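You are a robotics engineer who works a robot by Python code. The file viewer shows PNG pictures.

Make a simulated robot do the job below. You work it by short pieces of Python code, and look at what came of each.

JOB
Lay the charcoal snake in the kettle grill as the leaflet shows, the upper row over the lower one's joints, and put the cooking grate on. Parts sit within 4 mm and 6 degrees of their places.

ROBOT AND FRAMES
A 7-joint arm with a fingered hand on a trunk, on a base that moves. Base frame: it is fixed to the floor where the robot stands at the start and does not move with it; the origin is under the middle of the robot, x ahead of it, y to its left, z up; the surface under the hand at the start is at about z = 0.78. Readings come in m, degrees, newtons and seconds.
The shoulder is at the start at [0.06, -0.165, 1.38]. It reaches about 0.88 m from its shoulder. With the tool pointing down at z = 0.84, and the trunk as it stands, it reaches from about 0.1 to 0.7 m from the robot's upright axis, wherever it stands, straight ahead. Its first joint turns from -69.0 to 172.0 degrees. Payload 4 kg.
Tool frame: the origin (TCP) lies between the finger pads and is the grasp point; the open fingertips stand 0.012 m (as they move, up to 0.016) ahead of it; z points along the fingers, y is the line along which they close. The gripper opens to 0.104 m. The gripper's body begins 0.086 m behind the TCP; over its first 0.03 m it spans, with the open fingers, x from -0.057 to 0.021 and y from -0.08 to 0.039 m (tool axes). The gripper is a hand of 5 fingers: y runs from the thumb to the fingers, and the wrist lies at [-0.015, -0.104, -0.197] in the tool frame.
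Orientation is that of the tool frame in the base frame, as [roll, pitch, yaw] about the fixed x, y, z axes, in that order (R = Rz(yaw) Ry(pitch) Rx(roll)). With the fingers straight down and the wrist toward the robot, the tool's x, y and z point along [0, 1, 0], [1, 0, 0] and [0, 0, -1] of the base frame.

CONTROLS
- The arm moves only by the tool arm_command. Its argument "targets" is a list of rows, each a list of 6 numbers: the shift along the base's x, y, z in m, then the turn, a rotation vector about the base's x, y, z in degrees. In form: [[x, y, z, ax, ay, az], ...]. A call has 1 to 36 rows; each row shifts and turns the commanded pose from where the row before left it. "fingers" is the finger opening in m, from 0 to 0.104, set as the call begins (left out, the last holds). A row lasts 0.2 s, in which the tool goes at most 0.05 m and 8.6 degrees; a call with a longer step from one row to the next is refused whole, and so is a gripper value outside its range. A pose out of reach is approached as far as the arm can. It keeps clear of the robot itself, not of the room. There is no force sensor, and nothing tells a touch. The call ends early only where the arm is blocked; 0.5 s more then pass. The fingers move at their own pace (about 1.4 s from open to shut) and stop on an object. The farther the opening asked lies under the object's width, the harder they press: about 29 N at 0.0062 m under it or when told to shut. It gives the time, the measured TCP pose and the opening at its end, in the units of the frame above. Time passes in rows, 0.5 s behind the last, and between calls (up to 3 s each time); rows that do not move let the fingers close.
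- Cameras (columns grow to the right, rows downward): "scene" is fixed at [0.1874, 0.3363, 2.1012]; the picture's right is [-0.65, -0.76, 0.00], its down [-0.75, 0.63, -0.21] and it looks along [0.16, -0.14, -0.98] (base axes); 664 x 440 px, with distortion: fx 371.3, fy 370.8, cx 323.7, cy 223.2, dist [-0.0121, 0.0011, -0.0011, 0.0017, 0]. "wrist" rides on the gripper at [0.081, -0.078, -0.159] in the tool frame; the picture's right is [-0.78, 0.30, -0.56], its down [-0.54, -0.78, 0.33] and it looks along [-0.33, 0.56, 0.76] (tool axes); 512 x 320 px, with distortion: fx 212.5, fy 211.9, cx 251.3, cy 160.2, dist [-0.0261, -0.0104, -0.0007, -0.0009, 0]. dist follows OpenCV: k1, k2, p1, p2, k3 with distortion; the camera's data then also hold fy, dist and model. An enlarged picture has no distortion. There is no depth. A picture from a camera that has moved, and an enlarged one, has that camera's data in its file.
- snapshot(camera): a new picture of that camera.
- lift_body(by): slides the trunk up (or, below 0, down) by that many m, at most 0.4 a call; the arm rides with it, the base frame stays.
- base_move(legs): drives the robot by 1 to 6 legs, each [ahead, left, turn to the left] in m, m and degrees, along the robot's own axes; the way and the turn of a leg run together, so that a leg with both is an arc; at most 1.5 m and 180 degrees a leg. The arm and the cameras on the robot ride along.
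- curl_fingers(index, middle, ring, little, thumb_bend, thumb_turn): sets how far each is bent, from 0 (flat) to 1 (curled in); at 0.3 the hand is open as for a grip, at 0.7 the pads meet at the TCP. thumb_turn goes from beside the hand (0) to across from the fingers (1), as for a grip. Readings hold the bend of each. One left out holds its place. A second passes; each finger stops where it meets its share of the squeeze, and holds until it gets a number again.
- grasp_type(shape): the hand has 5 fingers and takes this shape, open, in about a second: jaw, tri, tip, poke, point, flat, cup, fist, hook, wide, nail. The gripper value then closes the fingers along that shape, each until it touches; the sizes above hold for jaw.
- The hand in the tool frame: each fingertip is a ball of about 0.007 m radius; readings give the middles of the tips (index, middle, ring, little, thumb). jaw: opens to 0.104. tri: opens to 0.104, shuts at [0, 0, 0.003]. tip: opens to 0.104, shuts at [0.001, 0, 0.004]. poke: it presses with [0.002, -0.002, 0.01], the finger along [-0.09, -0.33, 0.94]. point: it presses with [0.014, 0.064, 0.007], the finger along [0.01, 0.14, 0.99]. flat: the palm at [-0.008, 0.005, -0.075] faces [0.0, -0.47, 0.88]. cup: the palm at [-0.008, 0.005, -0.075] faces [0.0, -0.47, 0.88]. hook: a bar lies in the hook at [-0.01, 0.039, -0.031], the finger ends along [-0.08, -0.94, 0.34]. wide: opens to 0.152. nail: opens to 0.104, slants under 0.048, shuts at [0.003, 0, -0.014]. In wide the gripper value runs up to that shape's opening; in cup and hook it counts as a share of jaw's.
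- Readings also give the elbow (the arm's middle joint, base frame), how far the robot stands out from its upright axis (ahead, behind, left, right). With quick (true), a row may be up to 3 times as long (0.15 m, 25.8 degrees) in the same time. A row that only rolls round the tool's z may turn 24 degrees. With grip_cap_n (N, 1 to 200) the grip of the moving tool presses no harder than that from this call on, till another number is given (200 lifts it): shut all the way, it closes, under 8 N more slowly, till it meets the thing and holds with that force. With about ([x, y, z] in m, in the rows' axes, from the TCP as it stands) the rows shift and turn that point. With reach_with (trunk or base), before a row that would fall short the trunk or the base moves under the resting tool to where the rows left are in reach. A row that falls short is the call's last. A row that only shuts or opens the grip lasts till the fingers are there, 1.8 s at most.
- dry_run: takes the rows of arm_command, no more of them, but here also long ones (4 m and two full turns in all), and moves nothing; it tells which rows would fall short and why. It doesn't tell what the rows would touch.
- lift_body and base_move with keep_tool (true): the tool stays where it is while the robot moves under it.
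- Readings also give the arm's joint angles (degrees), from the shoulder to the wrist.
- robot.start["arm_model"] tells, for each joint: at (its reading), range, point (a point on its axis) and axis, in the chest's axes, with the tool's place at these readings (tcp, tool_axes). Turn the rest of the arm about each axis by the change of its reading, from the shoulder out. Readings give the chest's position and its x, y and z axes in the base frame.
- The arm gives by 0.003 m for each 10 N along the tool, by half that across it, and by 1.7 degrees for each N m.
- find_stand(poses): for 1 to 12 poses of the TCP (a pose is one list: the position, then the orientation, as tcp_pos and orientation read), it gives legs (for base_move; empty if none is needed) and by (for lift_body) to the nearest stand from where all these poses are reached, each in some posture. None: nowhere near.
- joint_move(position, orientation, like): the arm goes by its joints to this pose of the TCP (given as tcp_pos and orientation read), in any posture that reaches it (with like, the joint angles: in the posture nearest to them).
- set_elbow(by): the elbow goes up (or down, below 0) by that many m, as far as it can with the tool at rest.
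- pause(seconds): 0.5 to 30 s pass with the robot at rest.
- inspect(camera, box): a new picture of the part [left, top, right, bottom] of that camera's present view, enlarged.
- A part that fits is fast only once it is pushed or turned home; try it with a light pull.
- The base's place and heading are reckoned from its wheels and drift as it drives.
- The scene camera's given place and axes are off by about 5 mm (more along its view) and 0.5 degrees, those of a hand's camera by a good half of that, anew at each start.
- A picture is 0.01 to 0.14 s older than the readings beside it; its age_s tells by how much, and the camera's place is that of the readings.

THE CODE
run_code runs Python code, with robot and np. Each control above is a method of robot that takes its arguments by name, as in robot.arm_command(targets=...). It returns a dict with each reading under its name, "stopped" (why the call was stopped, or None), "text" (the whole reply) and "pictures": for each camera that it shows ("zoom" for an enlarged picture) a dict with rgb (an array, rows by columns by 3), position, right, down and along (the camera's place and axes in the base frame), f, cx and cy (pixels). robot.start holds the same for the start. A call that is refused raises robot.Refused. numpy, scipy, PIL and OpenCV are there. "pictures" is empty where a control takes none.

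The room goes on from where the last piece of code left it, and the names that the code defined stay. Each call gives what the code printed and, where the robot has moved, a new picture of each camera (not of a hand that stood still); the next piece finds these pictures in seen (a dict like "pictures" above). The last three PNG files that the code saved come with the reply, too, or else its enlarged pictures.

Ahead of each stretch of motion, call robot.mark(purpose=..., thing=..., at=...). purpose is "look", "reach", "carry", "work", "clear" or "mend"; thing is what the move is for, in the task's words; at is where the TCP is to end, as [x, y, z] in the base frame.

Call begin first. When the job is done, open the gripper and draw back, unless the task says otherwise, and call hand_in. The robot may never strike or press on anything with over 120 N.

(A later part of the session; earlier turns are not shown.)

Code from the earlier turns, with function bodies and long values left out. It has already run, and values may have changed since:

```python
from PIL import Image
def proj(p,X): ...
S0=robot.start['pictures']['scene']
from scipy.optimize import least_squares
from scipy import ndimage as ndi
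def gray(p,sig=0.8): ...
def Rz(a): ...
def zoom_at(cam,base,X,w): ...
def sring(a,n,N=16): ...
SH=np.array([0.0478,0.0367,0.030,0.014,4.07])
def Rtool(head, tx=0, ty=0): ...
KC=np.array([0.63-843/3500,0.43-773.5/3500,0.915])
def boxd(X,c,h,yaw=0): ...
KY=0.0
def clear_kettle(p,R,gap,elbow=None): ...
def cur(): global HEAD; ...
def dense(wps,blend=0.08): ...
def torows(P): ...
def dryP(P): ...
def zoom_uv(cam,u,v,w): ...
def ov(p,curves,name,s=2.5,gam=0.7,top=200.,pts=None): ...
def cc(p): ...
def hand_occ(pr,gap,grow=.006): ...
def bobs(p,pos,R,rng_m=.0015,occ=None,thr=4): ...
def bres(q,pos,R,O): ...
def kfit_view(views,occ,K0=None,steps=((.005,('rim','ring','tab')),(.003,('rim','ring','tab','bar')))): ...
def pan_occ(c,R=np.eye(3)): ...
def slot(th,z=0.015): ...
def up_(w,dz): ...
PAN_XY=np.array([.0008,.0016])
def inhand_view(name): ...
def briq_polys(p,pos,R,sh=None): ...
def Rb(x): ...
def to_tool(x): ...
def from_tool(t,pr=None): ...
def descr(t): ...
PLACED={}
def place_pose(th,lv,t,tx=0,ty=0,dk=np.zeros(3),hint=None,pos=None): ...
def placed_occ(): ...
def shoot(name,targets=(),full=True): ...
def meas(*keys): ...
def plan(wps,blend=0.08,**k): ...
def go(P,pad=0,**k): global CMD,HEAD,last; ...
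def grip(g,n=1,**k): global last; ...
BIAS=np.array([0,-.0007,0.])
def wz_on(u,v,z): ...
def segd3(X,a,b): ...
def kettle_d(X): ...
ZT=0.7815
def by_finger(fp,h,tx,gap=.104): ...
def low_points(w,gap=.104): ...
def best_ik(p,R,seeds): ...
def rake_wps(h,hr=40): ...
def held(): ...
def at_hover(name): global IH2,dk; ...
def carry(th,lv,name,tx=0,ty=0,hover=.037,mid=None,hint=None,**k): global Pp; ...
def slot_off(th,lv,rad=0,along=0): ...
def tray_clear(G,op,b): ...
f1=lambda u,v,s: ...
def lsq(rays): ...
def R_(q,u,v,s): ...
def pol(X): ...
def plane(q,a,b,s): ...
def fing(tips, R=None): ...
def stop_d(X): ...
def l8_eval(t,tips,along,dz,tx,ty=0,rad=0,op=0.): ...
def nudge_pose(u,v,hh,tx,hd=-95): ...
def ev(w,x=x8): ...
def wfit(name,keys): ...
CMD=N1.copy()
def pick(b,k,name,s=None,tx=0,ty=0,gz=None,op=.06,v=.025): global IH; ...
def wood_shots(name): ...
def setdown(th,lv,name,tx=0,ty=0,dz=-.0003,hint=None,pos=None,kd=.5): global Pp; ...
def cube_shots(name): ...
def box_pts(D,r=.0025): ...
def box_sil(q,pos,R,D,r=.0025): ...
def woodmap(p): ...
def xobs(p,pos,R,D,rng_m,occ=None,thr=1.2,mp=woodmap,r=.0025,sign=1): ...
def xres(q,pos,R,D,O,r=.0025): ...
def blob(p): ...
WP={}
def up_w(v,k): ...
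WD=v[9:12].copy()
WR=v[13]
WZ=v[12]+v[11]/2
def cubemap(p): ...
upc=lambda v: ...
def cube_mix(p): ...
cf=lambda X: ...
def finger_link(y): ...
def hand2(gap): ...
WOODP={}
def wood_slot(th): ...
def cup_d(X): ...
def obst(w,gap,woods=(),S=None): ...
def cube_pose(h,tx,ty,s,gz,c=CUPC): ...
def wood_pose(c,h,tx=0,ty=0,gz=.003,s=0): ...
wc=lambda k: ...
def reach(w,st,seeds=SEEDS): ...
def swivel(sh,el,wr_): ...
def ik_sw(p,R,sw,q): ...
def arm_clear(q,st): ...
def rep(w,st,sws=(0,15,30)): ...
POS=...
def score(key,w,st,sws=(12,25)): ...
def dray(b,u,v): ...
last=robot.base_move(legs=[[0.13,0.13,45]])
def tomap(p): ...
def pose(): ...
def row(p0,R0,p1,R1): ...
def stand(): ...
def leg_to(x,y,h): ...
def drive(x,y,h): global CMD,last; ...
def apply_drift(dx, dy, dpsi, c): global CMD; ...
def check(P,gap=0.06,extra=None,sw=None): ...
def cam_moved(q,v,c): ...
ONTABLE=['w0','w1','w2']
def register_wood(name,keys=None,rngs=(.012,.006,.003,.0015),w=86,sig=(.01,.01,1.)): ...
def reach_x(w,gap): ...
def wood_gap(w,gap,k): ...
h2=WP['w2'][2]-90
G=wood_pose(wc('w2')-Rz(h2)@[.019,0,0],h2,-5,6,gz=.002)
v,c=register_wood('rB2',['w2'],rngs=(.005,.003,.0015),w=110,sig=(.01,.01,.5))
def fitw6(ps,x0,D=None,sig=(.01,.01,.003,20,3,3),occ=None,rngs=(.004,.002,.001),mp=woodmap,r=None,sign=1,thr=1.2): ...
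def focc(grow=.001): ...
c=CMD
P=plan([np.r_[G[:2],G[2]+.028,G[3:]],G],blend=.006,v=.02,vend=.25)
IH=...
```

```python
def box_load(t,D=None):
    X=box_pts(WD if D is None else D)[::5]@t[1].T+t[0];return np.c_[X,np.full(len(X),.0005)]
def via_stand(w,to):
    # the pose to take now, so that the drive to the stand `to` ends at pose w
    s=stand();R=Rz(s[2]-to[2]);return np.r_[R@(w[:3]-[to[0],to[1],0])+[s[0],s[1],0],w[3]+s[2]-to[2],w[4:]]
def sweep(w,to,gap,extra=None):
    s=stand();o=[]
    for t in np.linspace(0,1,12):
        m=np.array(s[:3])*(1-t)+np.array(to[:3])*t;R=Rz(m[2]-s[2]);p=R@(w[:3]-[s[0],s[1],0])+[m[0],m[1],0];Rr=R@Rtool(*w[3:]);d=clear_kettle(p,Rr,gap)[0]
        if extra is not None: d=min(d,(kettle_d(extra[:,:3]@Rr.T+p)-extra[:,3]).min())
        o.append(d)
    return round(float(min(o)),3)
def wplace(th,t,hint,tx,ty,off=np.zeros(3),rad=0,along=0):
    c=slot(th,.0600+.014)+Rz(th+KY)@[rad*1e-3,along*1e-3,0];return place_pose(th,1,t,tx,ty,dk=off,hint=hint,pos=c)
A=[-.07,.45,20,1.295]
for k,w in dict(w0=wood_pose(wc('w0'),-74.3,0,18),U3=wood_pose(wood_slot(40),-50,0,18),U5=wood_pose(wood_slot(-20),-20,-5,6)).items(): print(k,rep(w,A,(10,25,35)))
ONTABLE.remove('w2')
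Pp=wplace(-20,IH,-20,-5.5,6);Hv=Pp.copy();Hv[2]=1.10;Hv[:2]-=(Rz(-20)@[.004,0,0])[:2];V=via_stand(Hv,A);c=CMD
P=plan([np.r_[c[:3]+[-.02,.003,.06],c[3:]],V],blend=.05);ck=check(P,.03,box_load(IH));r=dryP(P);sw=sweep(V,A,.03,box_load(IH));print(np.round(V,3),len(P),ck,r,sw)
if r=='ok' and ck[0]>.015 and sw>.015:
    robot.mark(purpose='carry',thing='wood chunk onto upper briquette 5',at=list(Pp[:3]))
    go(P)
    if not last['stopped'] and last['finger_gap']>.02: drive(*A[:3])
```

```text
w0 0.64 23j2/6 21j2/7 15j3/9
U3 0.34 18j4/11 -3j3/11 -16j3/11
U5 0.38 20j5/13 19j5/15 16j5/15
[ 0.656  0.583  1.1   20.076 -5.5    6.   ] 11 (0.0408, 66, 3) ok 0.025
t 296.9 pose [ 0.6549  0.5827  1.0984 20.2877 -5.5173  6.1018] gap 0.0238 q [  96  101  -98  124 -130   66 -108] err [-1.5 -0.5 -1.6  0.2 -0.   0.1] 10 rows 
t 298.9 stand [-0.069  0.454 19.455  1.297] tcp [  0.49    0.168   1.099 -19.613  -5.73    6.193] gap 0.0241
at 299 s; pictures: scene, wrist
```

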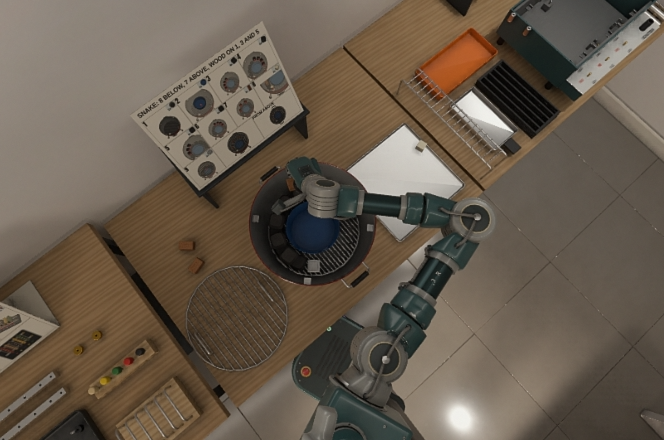

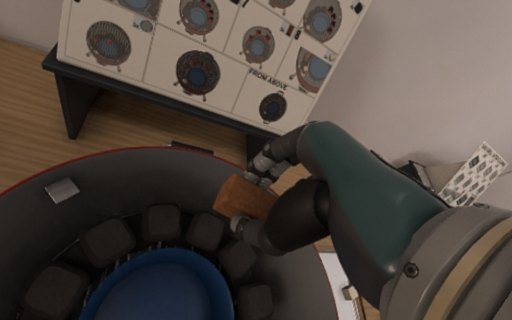

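```python
def register_snake(name,keys,extra_occ=None,w=110,coarse=.015):
    d=shoot(name,[(k,PLACED[k][:3],w) for k in keys]);c=pose()[0];c0=np.r_[c[:2],0];zs=d['z'];qs={k:cc(p) for k,p in zs.items()}
    occ=hand_occ(pose(),last['finger_gap'],.002)
    if extra_occ is not None: occ=np.r_[occ,extra_occ]
    def seen_at(k,v):
        R=Rz(-v[2]);return R@(PLACED[k][:3]-c0-[v[0],v[1],v[3]])+c0,R@Rz(PLACED[k][3])
    v=np.zeros(4)
    if coarse:
        # coarse search: strongest mean step across the outlines of the top faces
        G_={k:ndi.gaussian_filter(gray(p),2) for k,p in zs.items()};best=(-1,)
        for dx in np.arange(-coarse,coarse+1e-9,.001):
            for dy in np.arange(-coarse,coarse+1e-9,.001):
                sc=[]
                for k in zs:
                    pos,R=seen_at(k,[dx,dy,0,0]);ring=np.c_[sring(SH[1]/2,SH[4],32),np.full(32,SH[2]/2)]
                    a=proj(qs[k],(ring*[.95,.95,1])@R.T+pos);b=proj(qs[k],(ring*[1.05,1.05,1])@R.T+pos)
                    sc.append(np.clip(ndi.map_coordinates(G_[k],a.T[::-1],order=1,mode='nearest')-ndi.map_coordinates(G_[k],b.T[::-1],order=1,mode='nearest'),-4,4).mean())
                if np.mean(sc)>best[0]: best=(np.mean(sc),dx,dy)
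        v[:2]=best[1:];print('coarse',np.round(best,4))
    for rng in (.003,.002,.001):
        OO={k:bobs(zs[k],*seen_at(k,v),rng,occ,.8) for k in zs}
        s=least_squares(lambda v:np.r_[np.concatenate([bres(cam_moved(qs[k],v,c),PLACED[k][:3],Rz(PLACED[k][3]),OO[k]) for k in zs]),v/np.array([.02,.02,2.,.002])*.5],v,loss='cauchy',f_scale=rng*150,x_scale=[1e-3,1e-3,.1,1e-3]);v=s.x
    print('drift',np.round(v*[1e3,1e3,1,1e3],2),'res',round(np.median(np.abs(s.fun)),2),{k:(len(O[0]),len(O[1])) for k,O in OO.items()})
    ims=[]
    for k in list(zs)[:4]: q=cam_moved(qs[k],v,c);ims.append(ov(q,briq_polys(q,PLACED[k][:3],Rz(PLACED[k][3])),'r.png',.85,.6,100.,np.r_[OO[k][0],OO[k][1]]))
    Image.fromarray(np.hstack(ims)).save('r.png');return v,c
def wood_in_hand(name,t):
    hz=inhand_view(name);x,m,n=fitw6([hz],from_tool(t),sig=(.003,.003,.002,5,3,3),occ=focc(),rngs=(.003,.0015,.001));t2=to_tool(x);print('was',descr(t));print('now',descr(t2),m,n);return t2
def held_occ(t,r=.02):
    p0,R0=pose();return np.array([[*(p0+R0@(t[0]+t[1]@[a,0,0])),r] for a in (-.015,0,.015)])
IH2=wood_in_hand('hW5',IH)
v,c=register_snake('rA',['U2','U3','U4','U5','U6'],held_occ(IH2))
```

```text
was in tool mm [-0.  -1.2  4.6] yaw 0.2 tilt [6.2 5.6]
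now in tool mm [ 0.8 -2.1  2.9] yaw -2.1 tilt [6.2 5.3] 0.04 53
coarse [3.1908 0.005  0.01  ]
drift [ 5.63 10.19  1.04  1.01] res 0.12 {'U2': (15, 60), 'U3': (54, 60), 'U4': (51, 60), 'U5': (34, 49), 'U6': (22, 27)}
at 299 s; pictures: o.png, r.png
```

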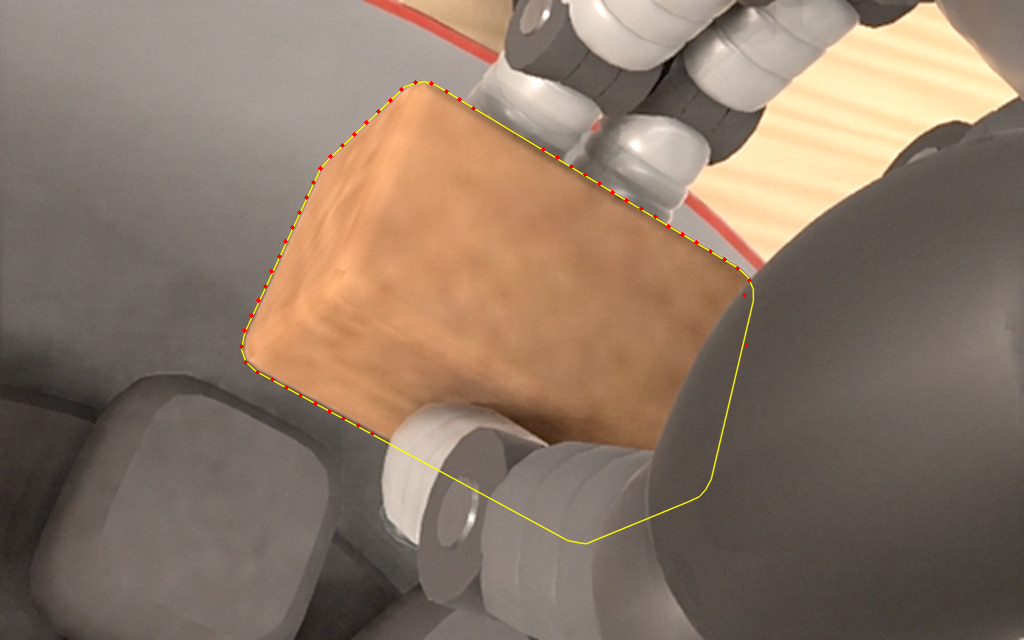

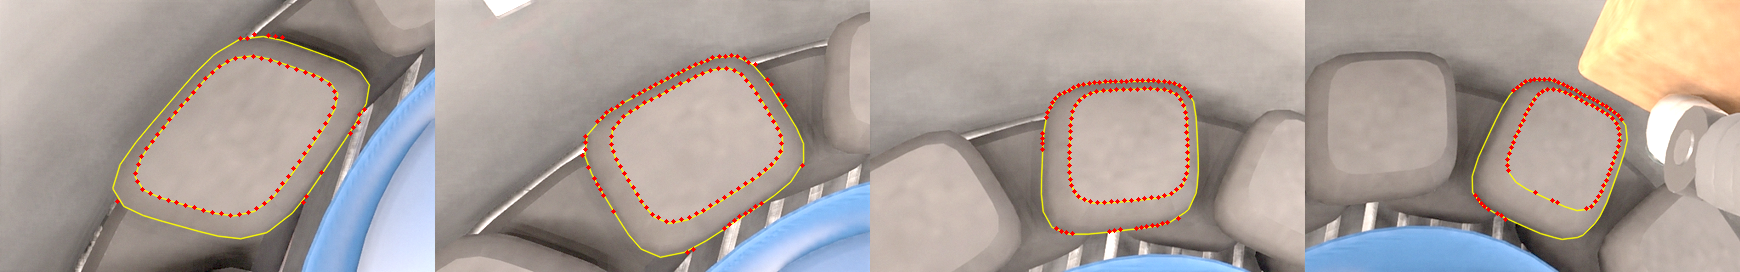

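```python
def wood_in_hand(name,t,**k):
    hz=inhand_view(name);x,m,n=fitw6([hz],from_tool(t),sig=(.003,.003,.0001,5,2,2),occ=focc(),rngs=(.003,.0015,.001),**k);t2=to_tool(x);print('now',descr(t2),m,n);return t2
def level(t,h):
    # the lean at which the held part lies level
    s=least_squares(lambda v:(Rtool(h,*v)@t[1])[:2,2],[0,0]);return s.x
def lower_wood(th,hint,t,keys,gap,woods=(),dz=-.0003,rad=0,along=0):
    global Pp
    tx,ty=level(t,hint);Pp=wplace(th,t,hint,tx,ty,rad=rad,along=along);Pp[2]+=dz;c=CMD
    print('lean',round(tx,1),round(ty,1),'delta',np.round((Pp-c)*[1e3,1e3,1e3,1,1,1],1),obst(Pp,gap,woods))
    P=plan([np.r_[Pp[:2],Pp[2]+(c[2]-Pp[2])*.55,Pp[3:]],up_(Pp,.012)],blend=.03,v=.03,vend=.4)
    P=np.vstack([P,[up_(Pp,.005),up_(Pp,.0015),Pp]]);r=dryP(P);ck=check(P,gap,box_load(t));print(len(P),ck,r)
    if r!='ok' or ck[0]<.003: return False
    go(P)
    if last['stopped']: return False
    return wood_check(th,t,keys)
def wood_check(th,t,keys):
    global IH3
    v,c=register_snake('d%d'%th,keys,held_occ(t),coarse=0);IH3=wood_in_hand('dW%d'%th,t);x=from_tool(IH3);p0,R0=pose()
    pos=Rz(v[2])@(x[:3]-np.r_[c[:2],0])+np.r_[c[:2],0]+[v[0],v[1],v[3]]-Rtool(CMD[3])@[BIAS[0],BIAS[1],0]*-1
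    print('wood radial, along, z',np.round(Rz(th+KY).T@(pos-slot(th,.074))*1e3,1),'yaw',round((x[3]+v[2]-th-KY-90+90)%180-90,1),'tilt',np.round(x[4:],1));return True
apply_drift(*v[:3],c)
IH2=wood_in_hand('hW5',IH)
lower_wood(-20,-20,IH2,['U3','U4','U6'],.036)
```

```text
now in tool mm [ 0.2 -1.3  4.6] yaw -1.9 tilt [6.1 7.1] 0.07 50
lean -7.2 6.1 delta [   5.1   -8.4 -103.3    1.4   -1.4   -0.1] {'pan': 15.5, 'kettle': 14.5, 'cup': 183.4, 'L4': 66.5, 'L5': 36.9, 'L6': 36.8, 'L7': 64.7, 'U3': 73.9, 'U4': 30.0, 'U5': 5.6, 'U6': 28.2, 'U7': 72.0}
9 (0.0172, 38, 8) ok
t 300.9 pose [  0.5026   0.1693   0.9964 -17.2715  -6.9052   5.8298] gap 0.0238 q [  85   97 -109  118 -149   50  -91] err [ 1.7 -0.   0.2 -0.1  0.3 -0.2] 8 rows 
drift [-0.97 -0.7  -0.16  0.33] res 0.08 {'U3': (57, 60), 'U4': (68, 59), 'U6': (19, 8)}
now in tool mm [ 0.1 -1.4  4.6] yaw -0.8 tilt [5.7 8. ] 0.1 51
wood radial, along, z [ 0.7 -0.6  0.3] yaw 0.8 tilt [0.4 1.1]
at 301 s; pictures: scene, wrist, r.png, o.png
```

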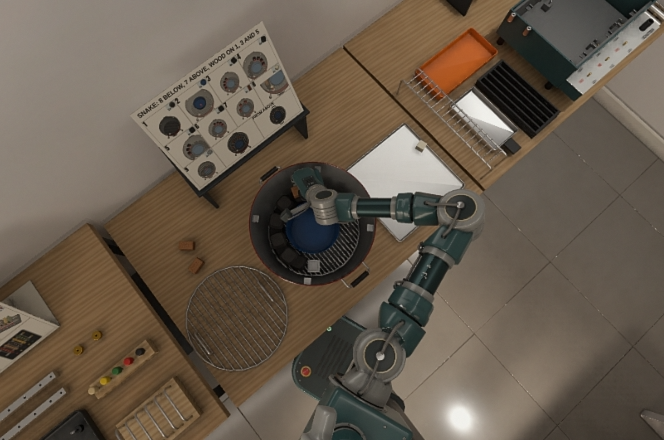

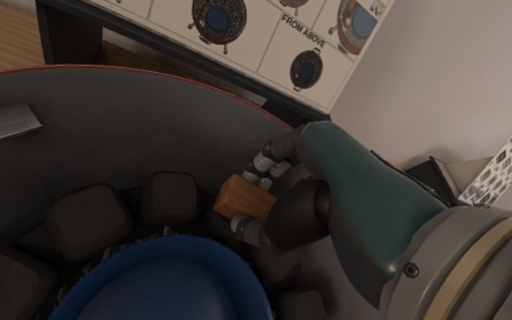

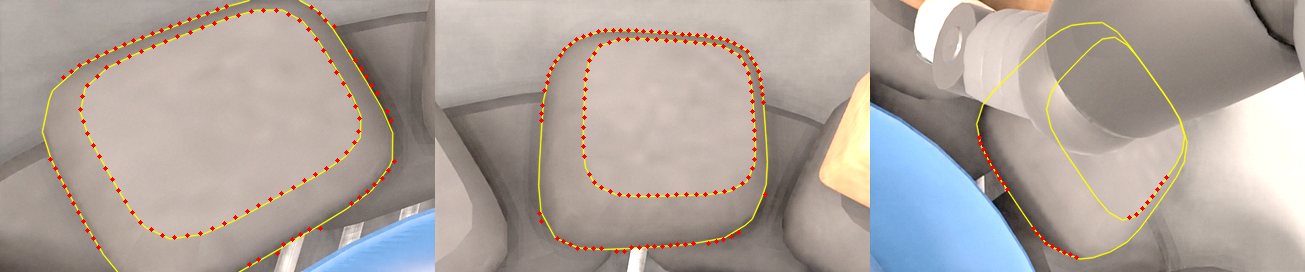

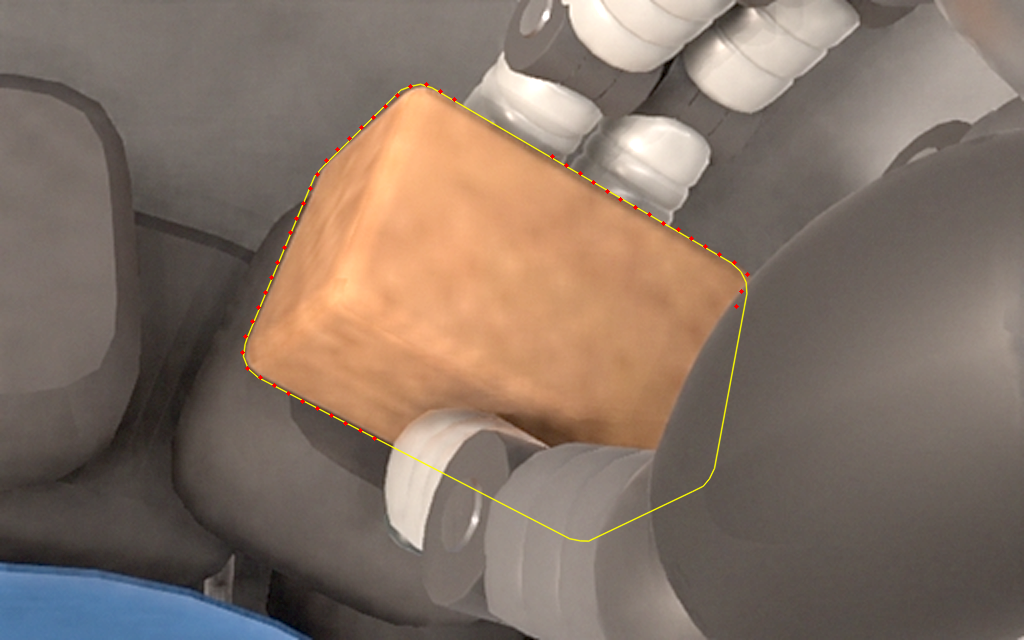

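```python
robot.mark(purpose='clear',thing='wood chunk on upper briquette 5',at=list(CMD[:3]+[0,0,.1]));grip(.036)
h0=WP['w0'][2]-180
G=wood_pose(wc('w0'),h0,0,18,gz=.003);print(G,reach_x(G,.062),wood_gap(G,.062,'w0'))
c=CMD;f=lambda t:c[3:]*(1-t)+G[3:]*t
P=plan([np.r_[c[:2],c[2]+.06,c[3:]],np.r_[c[:2]+[-.005,.02],1.105,f(.1)],np.r_[.54,.47,1.085,f(.8)],up_(G,.13),up_(G,.045)],blend=.07)
print(len(P),check(P,.04),dryP(np.vstack([P,[up_(G,.02),G]])))
for w in P[4::2].tolist()+[G]: print(np.round(w,2),rep(np.array(w),stand(),(0,15,30)))
```

```text
t 302.4 gap 0.0341 err [ 1.9  0.  -0.5 -0.1  0.3 -0.3] tips [0.007, 0.0252, 0.0034] [-0.008, 0.0253, 0.0044] [0.0, -0.0265, 0.0031] 
[  0.5756   0.5905   0.8022 -74.2639   0.      18.    ] (0.6023, 0.0074) {'w0': 6.0, 'w1': 27.0}
17 (0.0171, 38, 0) ok
[  0.51   0.25   1.1  -30.85  -5.41   8.89] 0.34 19j4/19 19j4/22 19j4/22
[  0.52   0.33   1.09 -43.43  -3.85  11.53] 0.36 18j6/18 22j3/19 -2j3/19
[  0.53   0.42   1.09 -55.93  -2.29  14.15] 0.41 8j6/18 18j6/19 15j3/20
[  0.55   0.5    1.05 -65.47  -1.1   16.15] 0.47 6j6/15 16j6/18 21j3/20
[  0.56   0.55   0.98 -70.79  -0.43  17.27] 0.54 12j6/11 19j6/14 23j3/17
[  0.58   0.59   0.9  -74.07  -0.02  17.96] 0.60 20j6/8 26j6/10 22j3/13
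[  0.58   0.59   0.85 -74.26   0.    18.  ] 0.62 27j6/6 28j2/8 21j3/10
[  0.58   0.59   0.8  -74.26   0.    18.  ] 0.64 24j2/5 23j2/7 19j3/8
at 302 s; pictures: scene, wrist
```

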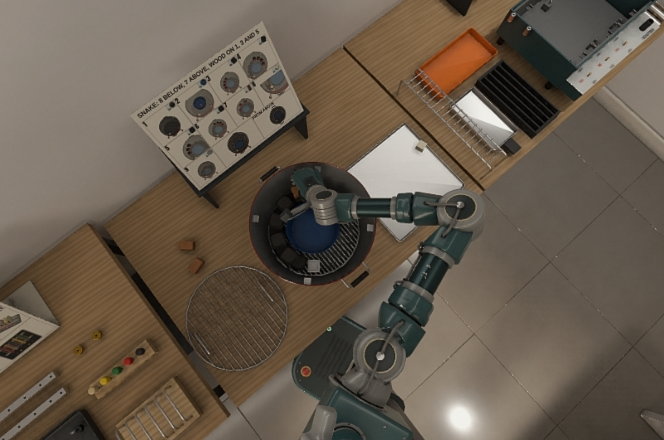

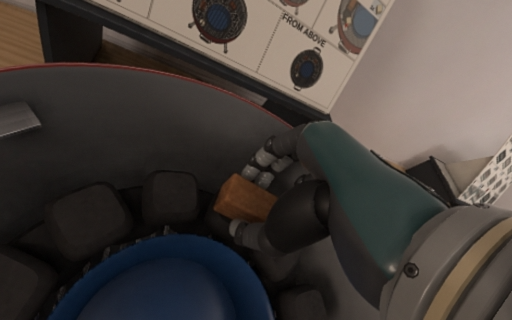

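```python
D=dense([CMD,P[1],P[2],P[3]],1e-6);wm=min(obst(w,.036,(-20,))['W-20'] for w in D[::6]);print(wm,obst(CMD,.036,(-20,))['W-20'])
def measure_wood(th):
    x0=np.r_[wood_slot(th),0,0];z=zoom_at('scene',S0,x0[:3],42);x,m,n=fitw6([z],x0,sig=(.01,.01,.0003,10,.5,.5),rngs=(.005,.002,.001))
    print('wood at',th,'radial, along, z',np.round(Rz(th+KY).T@(x[:3]-x0[:3])*1e3,1),'yaw',round(x[3]-x0[3],1),m,n);WOODP[th]=x
if wm>.8:
    robot.mark(purpose='reach',thing='wood chunk (nearest one)',at=list(G[:3]))
    go(P,pad=1);print(last['elbow'],last['chest position'],arm_clear(np.array(last['joint angles']),stand()))
    measure_wood(-20);meas('U4','U6')
    v,c=register_wood('rA0',['w0','w1'],rngs=(.006,.003,.0015),w=130,sig=(.01,.01,.5))
```

```text
0.7 0.7
at 302 s; pictures: none, as the robot has not moved
```

```python
robot.mark(purpose='reach',thing='wood chunk (nearest one)',at=list(G[:3]))
go(P,pad=1);print(last['elbow'],last['chest position'],arm_clear(np.array(last['joint angles']),stand()))
measure_wood(-20);Image.open('o.png').save('a.png');meas('U4','U6')
v,c=register_wood('rA0',['w0','w1'],rngs=(.006,.003,.0015),w=130,sig=(.01,.01,.5))
```

```text
t 306.3 pose [  0.5793   0.5905   0.8479 -74.1429  -0.1125  17.949 ] gap 0.0341 q [  68    5 -105   47 -131   86  -24] err [ 3.7 -0.   0.7  0.1 -0.1 -0.1] 17 rows 
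[0.3422, 0.4144, 1.1766] [-0.0664, 0.45, 1.3088] 0.07167550006758305
wood at -20 radial, along, z [ 1.2 -1.5  0.1] yaw 1.3 0.1 90
U4 radial 0.9 along(+ = toward the start) -0.0 z -0.4 yaw -0.5 tilt 0.2,0.3 res 0.1 n 60,60
U6 radial 1.9 along(+ = toward the start) 0.0 z -0.2 yaw -0.5 tilt -0.4,0.0 res 0.07 n 62,46
drift [ 0.59  0.22 -0.15] res 0.18 {'w0': 70, 'w1': 90}
at 306 s; pictures: scene, wrist, a.png, slot.png, o.png
```

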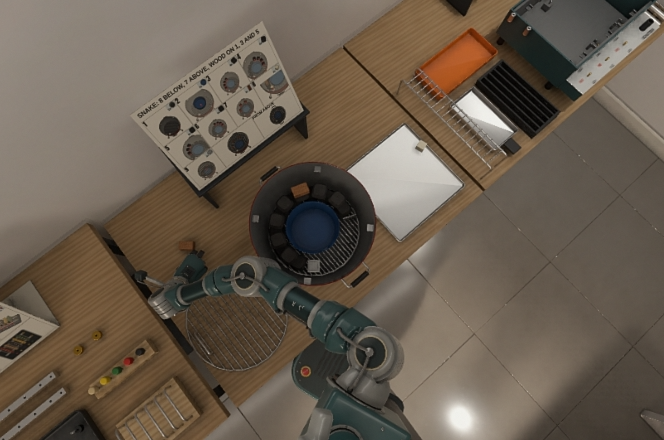

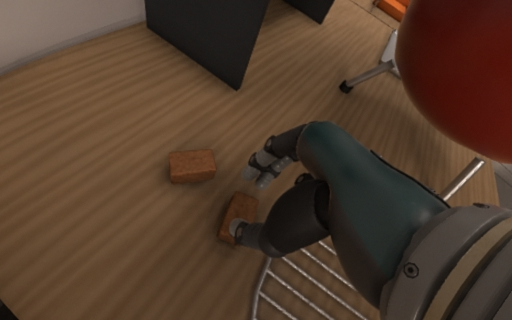

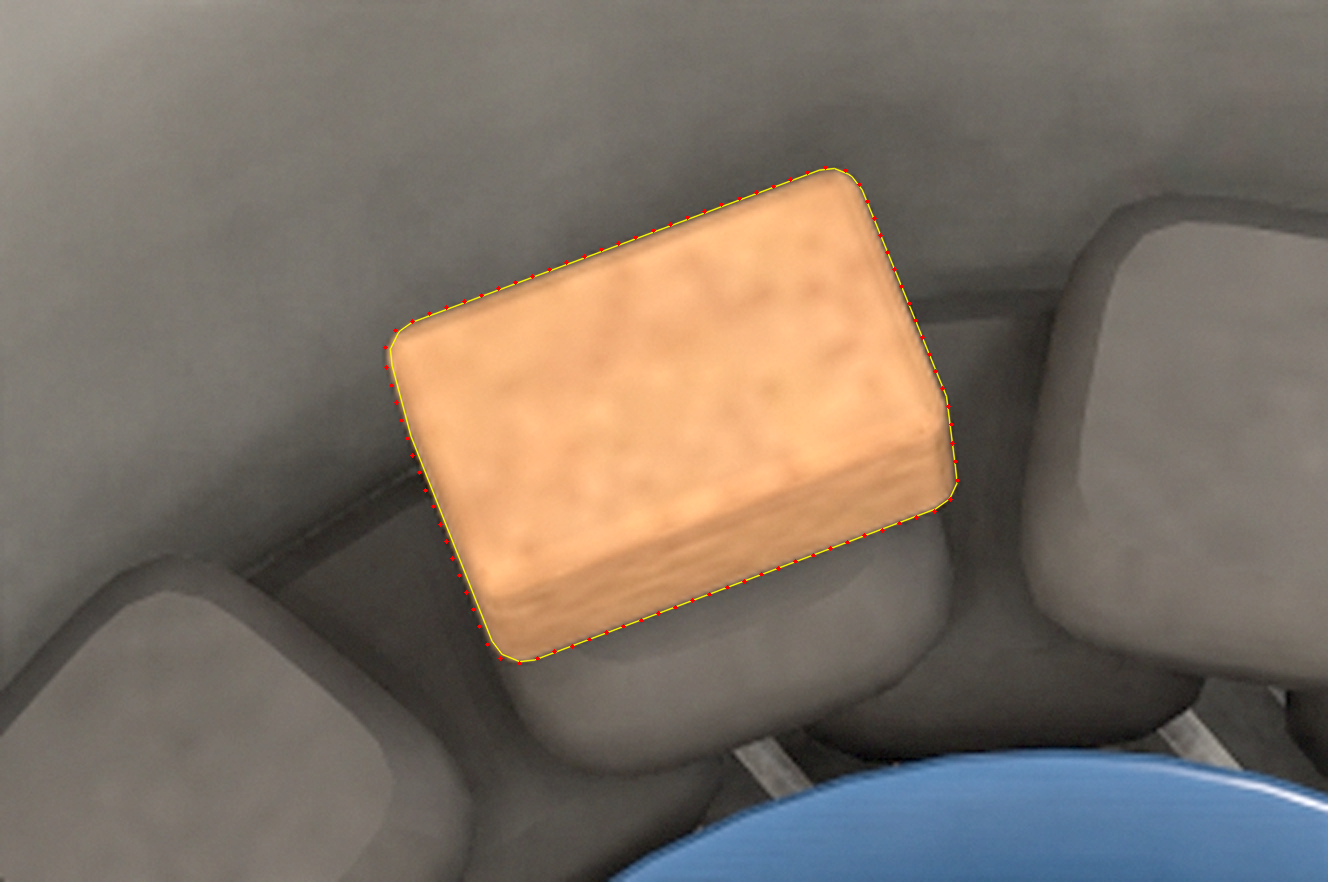

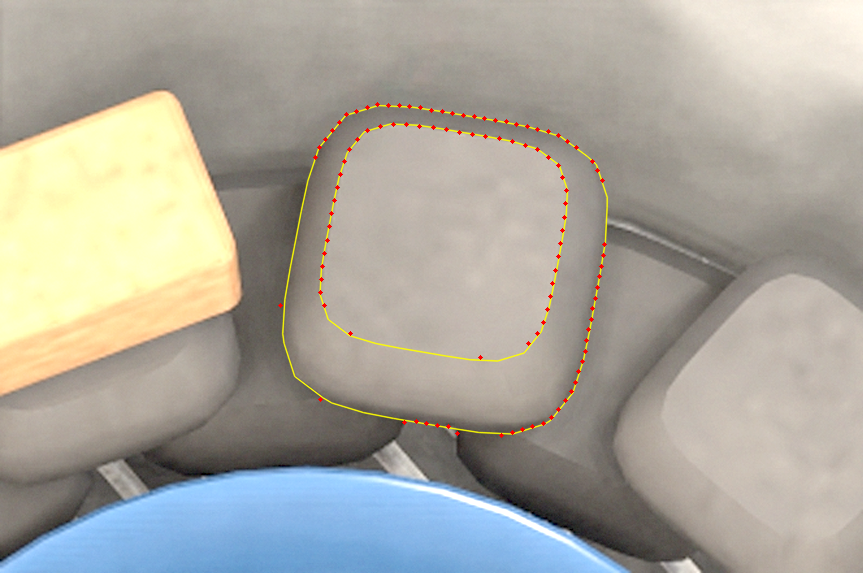

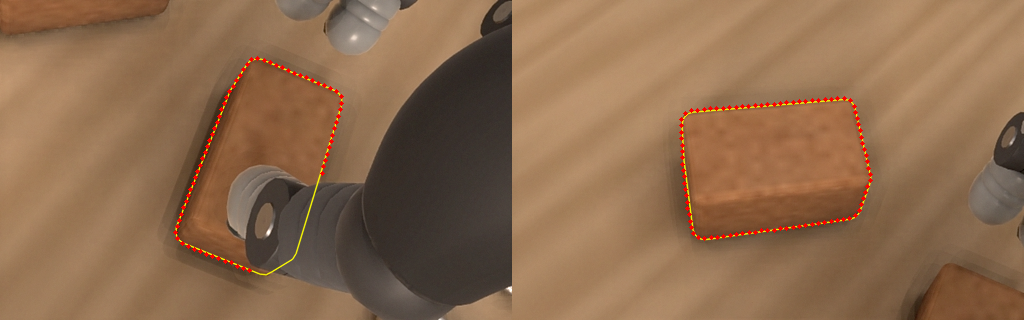

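```python
G2=G.copy();G2[0]-=.0022;c=CMD
P=plan([np.r_[G2[:2],G2[2]+.025,G2[3:]],G2],blend=.006,v=.018,vend=.25);print(len(P),dryP(P))
go(P,fingers=.063)
hz=inhand_view('w0b');x,m,n=fitw6([hz],np.r_[wc('w0'),WP['w0'][2],0,0],sig=(.01,.01,.0006,20,1,1),occ=focc());t=to_tool(x);print(descr(t),m,n,last['fingertips'])
```

```text
5 ok
t 307.6 pose [  0.5763   0.591    0.8018 -74.0165  -0.1895  17.9683] gap 0.0635 q [  63    0 -106   35 -132   80  -26] err [ 2.9  0.5 -0.4  0.2 -0.2 -0. ] 4 rows 
in tool mm [-1.7 -0.6  4.7] yaw 0.3 tilt [17.4  0.4] 0.07 77 [[0.0081, 0.0396, 0.0046], [-0.0079, 0.0383, 0.0037], [-0.0249, -0.0065, -0.0561], [-0.0367, -0.0092, -0.0617], [-0.0004, -0.0399, 0.0031]]
at 308 s; pictures: scene, wrist, o.png
```

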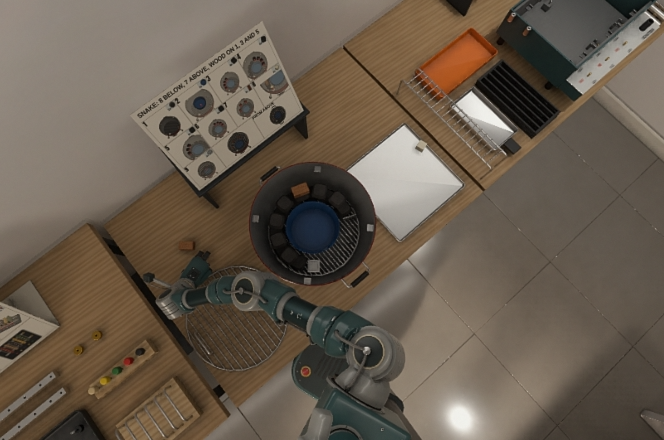

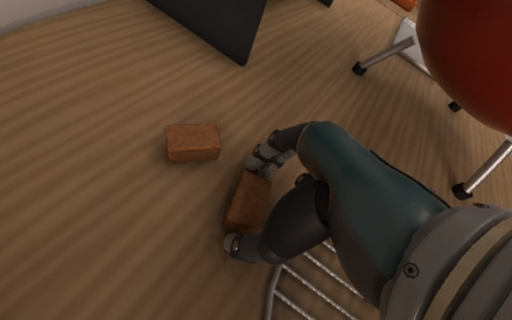

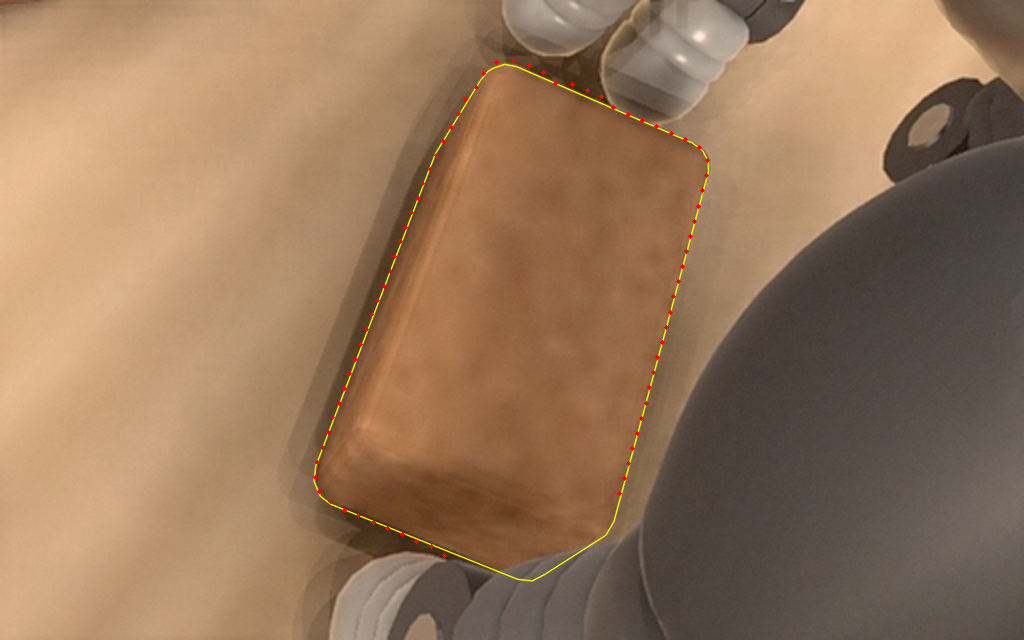

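```python
CMD[:2]+=[.0025,.0003]
grip(.035,1,grip_cap_n=8)
hz=inhand_view('w0g');x,m,n=fitw6([hz],x,sig=(.01,.01,.0005,20,1,1),occ=focc());IH=to_tool(x);print(descr(IH),m,n)
ONTABLE.remove('w0')
tx,ty=level(IH,-50);Pp=wplace(40,IH,-50,tx,ty);c=CMD;f=lambda t:c[3:]*(1-t)+Pp[3:]*t
P=plan([np.r_[c[:2],c[2]+.07,c[3:]],np.r_[.535,.475,1.10,f(.4)],np.r_[Pp[:2]+[-.002,.01],1.105,Pp[3:]],up_(Pp,.035)],blend=.07);ck=check(P,.046,box_load(IH));r=dryP(np.vstack([P,[Pp]]));print(len(P),ck,r,obst(Pp,.056,(-20,)))
if r=='ok' and ck[0]>.012 and last['finger_gap']>.04 and m<.3:
    robot.mark(purpose='carry',thing='wood chunk onto upper briquette 3',at=list(Pp[:3]))
    go(P,pad=1);IH2=wood_in_hand('hW3',IH);v,c=register_snake('rA3',['U1','U2','U4'],held_occ(IH2),coarse=.004)
```

```text
t 308.9 gap 0.0436 err [-0.  -0.1 -0.8  0.1 -0.1 -0. ] tips [0.0088, 0.0289, 0.0038] [-0.0091, 0.0297, 0.0039] [0.0002, -0.0323, 0.0027] 
in tool mm [-1.7 -0.3  4.3] yaw -0.7 tilt [17.3  0.6] 0.06 68
15 (0.0285, 'load', 13) ok {'pan': 30.6, 'kettle': 37.2, 'cup': 143.8, 'L2': 54.2, 'L3': 37.7, 'L4': 35.6, 'L5': 47.8, 'U1': 59.0, 'U2': 11.5, 'U3': 14.7, 'U4': 6.6, 'U5': 49.0, 'W-20': 32.6}
t 312.8 pose [  0.4782   0.2829   1.0325 -49.3196  -0.6139  17.4467] gap 0.0444 q [  90   80 -109  129 -143   85  -46] err [-2.1 -1.2  1.1 -0.3  0.1 -0.1] 15 rows 
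now in tool mm [-1.7 -0.8  4.3] yaw 0.4 tilt [14.8 -1.4] 0.06 68
coarse [ 2.8465  0.     -0.001 ]
drift [-0.68 -0.5  -0.34  1.89] res 0.06 {'U2': (40, 60), 'U4': (11, 1)}
at 313 s; pictures: scene, wrist, o.png, r.png
```

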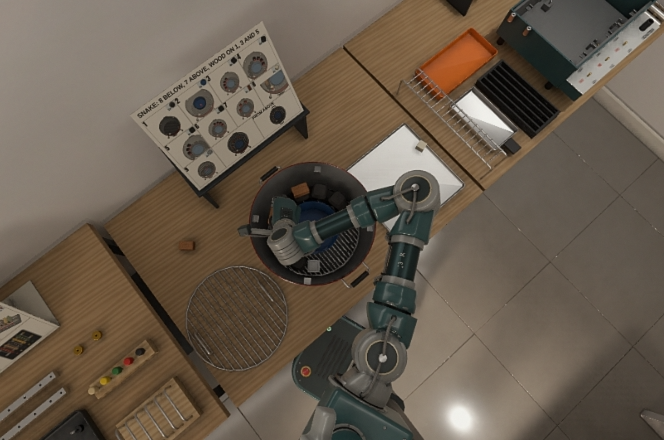

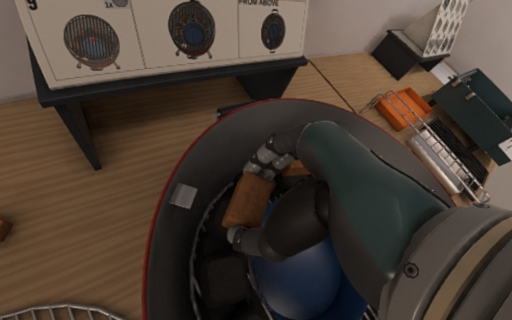

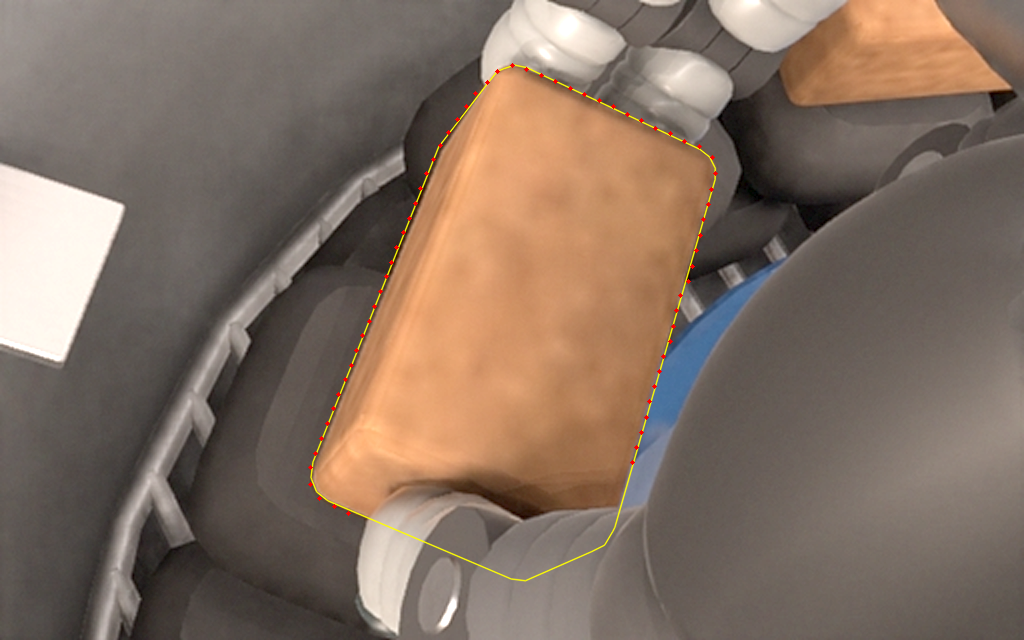

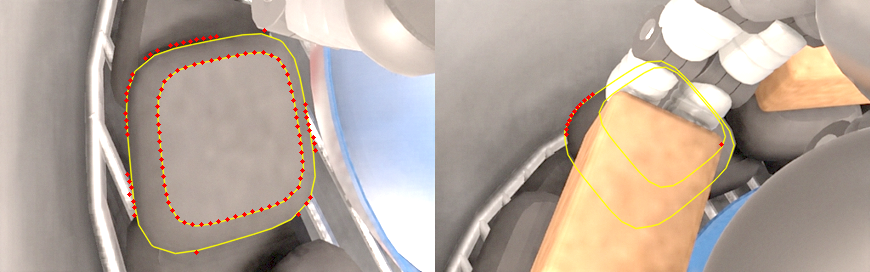

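```python
def kettle_now(t=None,extra=None):
    tl=[zoom_uv('wrist',u,v_,170) for u in (85,215) for v_ in (53,160,267)]+[zoom_uv('wrist',345,53,170),zoom_uv('wrist',330,267,170)]
    occ=np.r_[hand_occ(pose(),last['finger_gap']),pan_occ(KC+np.r_[PAN_XY,.051]),placed_occ()]
    if t is not None: occ=np.r_[occ,held_occ(t,.024)]
    K1,dv,m,k=kfit_view(tl,occ);print('kettle seen off by',dv,m,k);return dv*1e-3
dv=kettle_now(IH2)
err=(cur()-CMD)[:3];off=err+np.r_[(v[:2]-dv[:2])/2,0];print('true - aim',np.round(off*1e3,1))
if np.linalg.norm(v[:2]+dv[:2])<.002:
    CMD[:2]+=off[:2]*.8
    lower_wood(40,-50,IH2,['U2','U4'],.05,(-20,),dz=-.0008)
```

```text
kettle seen off by [0.4 0.3 0.6] 0.09 86
true - aim [-2.7 -1.6  1.1]
lean 1.4 15.0 delta [  2.7   0.9 -35.9  -1.2   2.1  -2.6] {'pan': 28.6, 'kettle': 37.7, 'cup': 145.8, 'L2': 56.4, 'L3': 38.0, 'L4': 33.9, 'L5': 47.7, 'U1': 61.7, 'U2': 13.8, 'U3': 11.7, 'U4': 6.1, 'U5': 48.9, 'W-20': 32.5}
6 (0.0296, 'load', 2) ok
t 314.2 pose [  0.4807   0.2854   0.997  -50.3847   1.3056  15.0353] gap 0.0444 q [  86   77 -110  125 -143   82  -44] err [-0.1  1.7  1.5 -0.2 -0.1  0. ] 5 rows 
drift [-0.15 -1.05 -0.5   1.35] res 0.05 {'U2': (38, 49), 'U4': (11, 1)}
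now in tool mm [-1.8 -0.8  4.2] yaw 0.5 tilt [14.  -2.4] 0.11 68
wood radial, along, z [0.1 0.6 2.1] yaw -0.8 tilt [-0.3 -1.4]
at 314 s; pictures: scene, wrist, r.png, o.png
```

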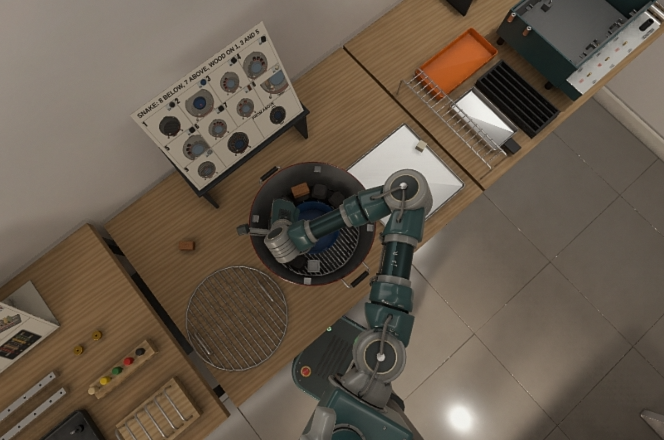

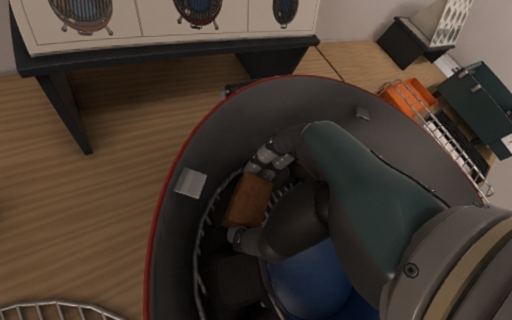

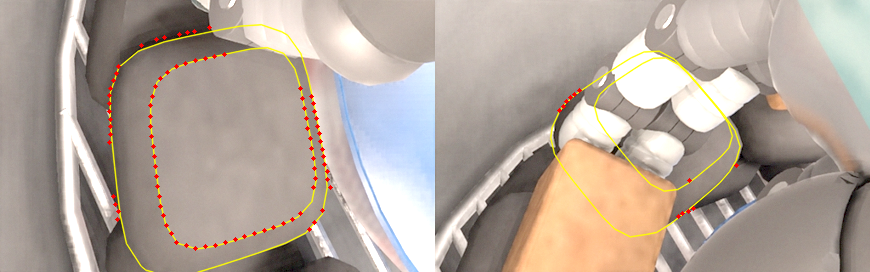

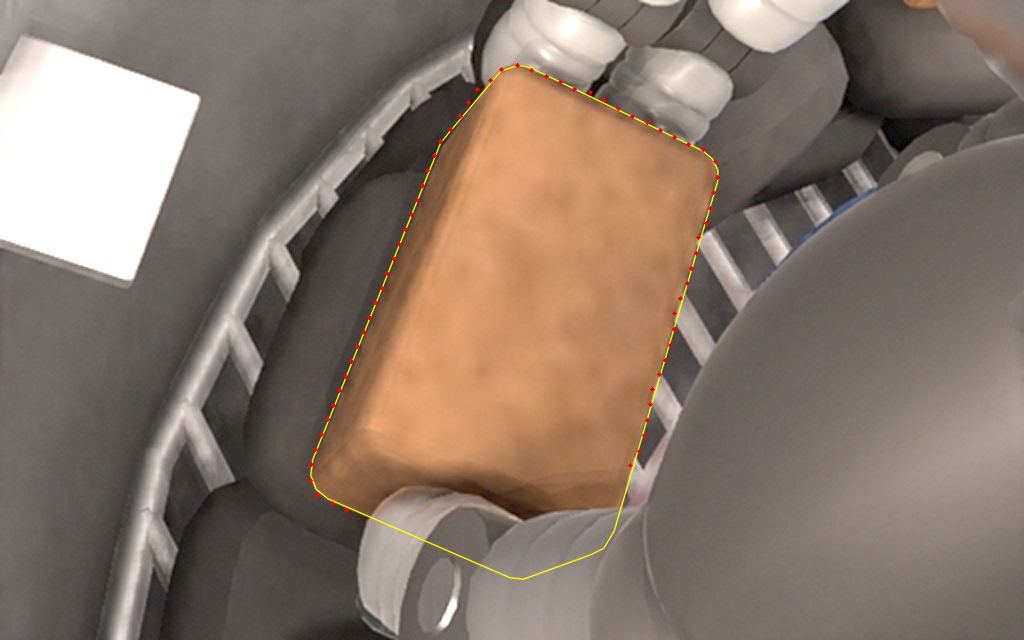

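```python
robot.mark(purpose='clear',thing='wood chunk on upper briquette 3',at=list(CMD[:3]+[0,0,.1]));grip(.056)
def dry_at(ws_,to,first=()):
    Q=np.array([CMD]+list(first)+[via_stand(np.array(w),to) for w in ws_]);t=robot.dry_run(targets=torows(Q))['text'];return 'ok' if t.startswith('every row') else t[:160]
h1=WP['w1'][2]-90;P2=[-.06,.36,0,1.30];T=[-.07,.45,42,1.30]
for tx,ty in ((0,0),(3,0),(3,8),(0,10),(3,-8)):
    u=wood_pose(wood_slot(100),-80,tx,ty);g=wood_pose(wc('w1'),h1,tx,ty);o=obst(u,.037,(40,-20));m=min(o,key=o.get)
    print(tx,ty,'w1',rep(g,T,(10,25)),dry_at([up_(g,.25),up_(g,.1),g],T,[up_(CMD,.11)]),'| U1',rep(u,P2,(10,20)),rep(up_(u,.11),P2,(10,20)),dry_at([up_(u,.11),u],P2,[up_(CMD,.11)]),m,o[m])
cu=cube_pose(-130,6,-3,-.004,.006);cb=POS['cube']
print(dry_at([up_(cu,.16),cu],P2,[up_(CMD,.11)]),dry_at([up_(cb,.25),cb],P2,[up_(CMD,.11)]))
```

```text
t 315.7 gap 0.055 err [ 0.1  1.4  0.8 -0.1 -0.1  0. ] tips [0.0078, 0.0347, 0.0034] [-0.0091, 0.0347, 0.004] [0.0002, -0.0361, 0.0034] 
0 0 w1 0.63 31j5/5 36j3/7 ok | U1 0.42 5j6/11 13j6/11 0.41 -3j6/22 5j6/22 ok U1 10.8
3 0 w1 0.63 34j5/5 36j3/7 ok | U1 0.42 7j6/11 15j6/11 0.40 -1j6/22 8j6/22 ok U1 9.6
3 8 w1 0.61 28j5/3 36j3/6 ok | U1 0.39 8j6/11 16j6/11 0.38 0j6/22 9j6/22 ok U1 8.4
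0 10 w1 0.60 23j5/3 34j5/5 ok | U1 0.39 5j6/10 13j6/10 0.38 -3j6/21 6j6/21 ok U1 9.4
3 -8 w1 0.65 40j5/7 37j3/9 ok | U1 0.44 6j6/11 14j6/11 0.43 -2j6/22 6j6/22 ok U1 8.5
ok ok
at 316 s; pictures: scene, wrist
```

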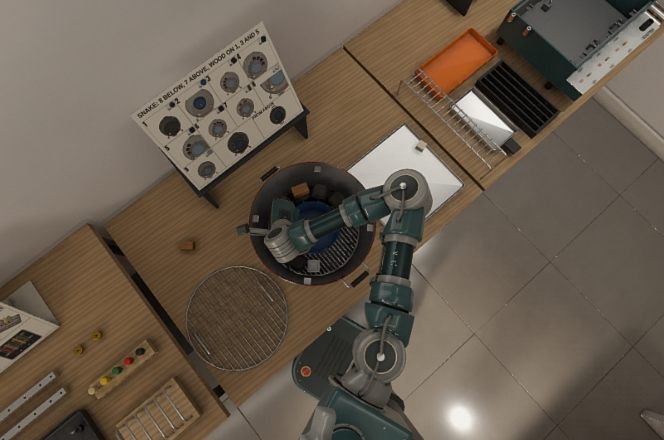

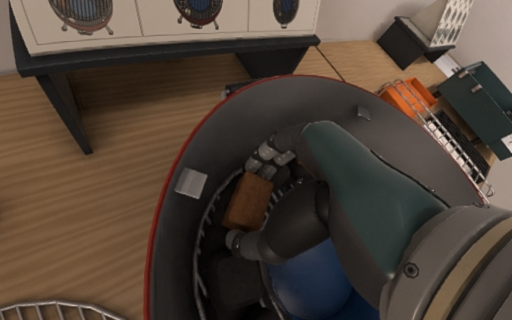

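```python
T=[-.065,.45,45,1.30]
G=wood_pose(wc('w1'),h1,3,2,gz=.003);V=via_stand(np.r_[.555,.555,1.10,G[3:]],T);c=CMD
P=plan([np.r_[c[:2],c[2]+.075,c[3:]],V],blend=.035);ck=check(P,.056);r=dryP(P);sw=sweep(V,T,.056)
D=dense([CMD,P[1],P[2],P[3]],1e-6);wm=min(obst(w,.056,(40,))['W40'] for w in D[::6]);print(np.round(V,3),len(P),ck,r,sw,wm,obst(CMD,.056,(40,))['W40'])
if r=='ok' and ck[0]>.015 and sw>.02 and wm>1:
    robot.mark(purpose='reach',thing='wood chunk (last one)',at=list(G[:3]))
    go(P)
    if not last['stopped']:
        drive(*T[:3]);v,c=register_wood('rT',['w1'],sig=(.01,.01,.7))
```

```text
[  0.54    0.291   1.1   -64.535   3.      2.   ] 6 (0.0353, 0, 2) ok 0.042 1.6 1.6
t 317.3 pose [  0.5399   0.2926   1.1007 -64.5598   3.0973   2.1188] gap 0.055 q [  98   64 -101  105 -117  104  -56] err [ 0.3  1.4  0.7 -0.   0.1  0.1] 5 rows 
t 318.8 stand [-0.067  0.451 45.891  1.31 ] tcp [  0.551   0.563   1.101 -39.131   3.043   1.987] gap 0.055 
drift [ 1.91 -6.98 -0.66] res 0.16 {'w1': 90}
at 319 s; pictures: scene, wrist, o.png
```

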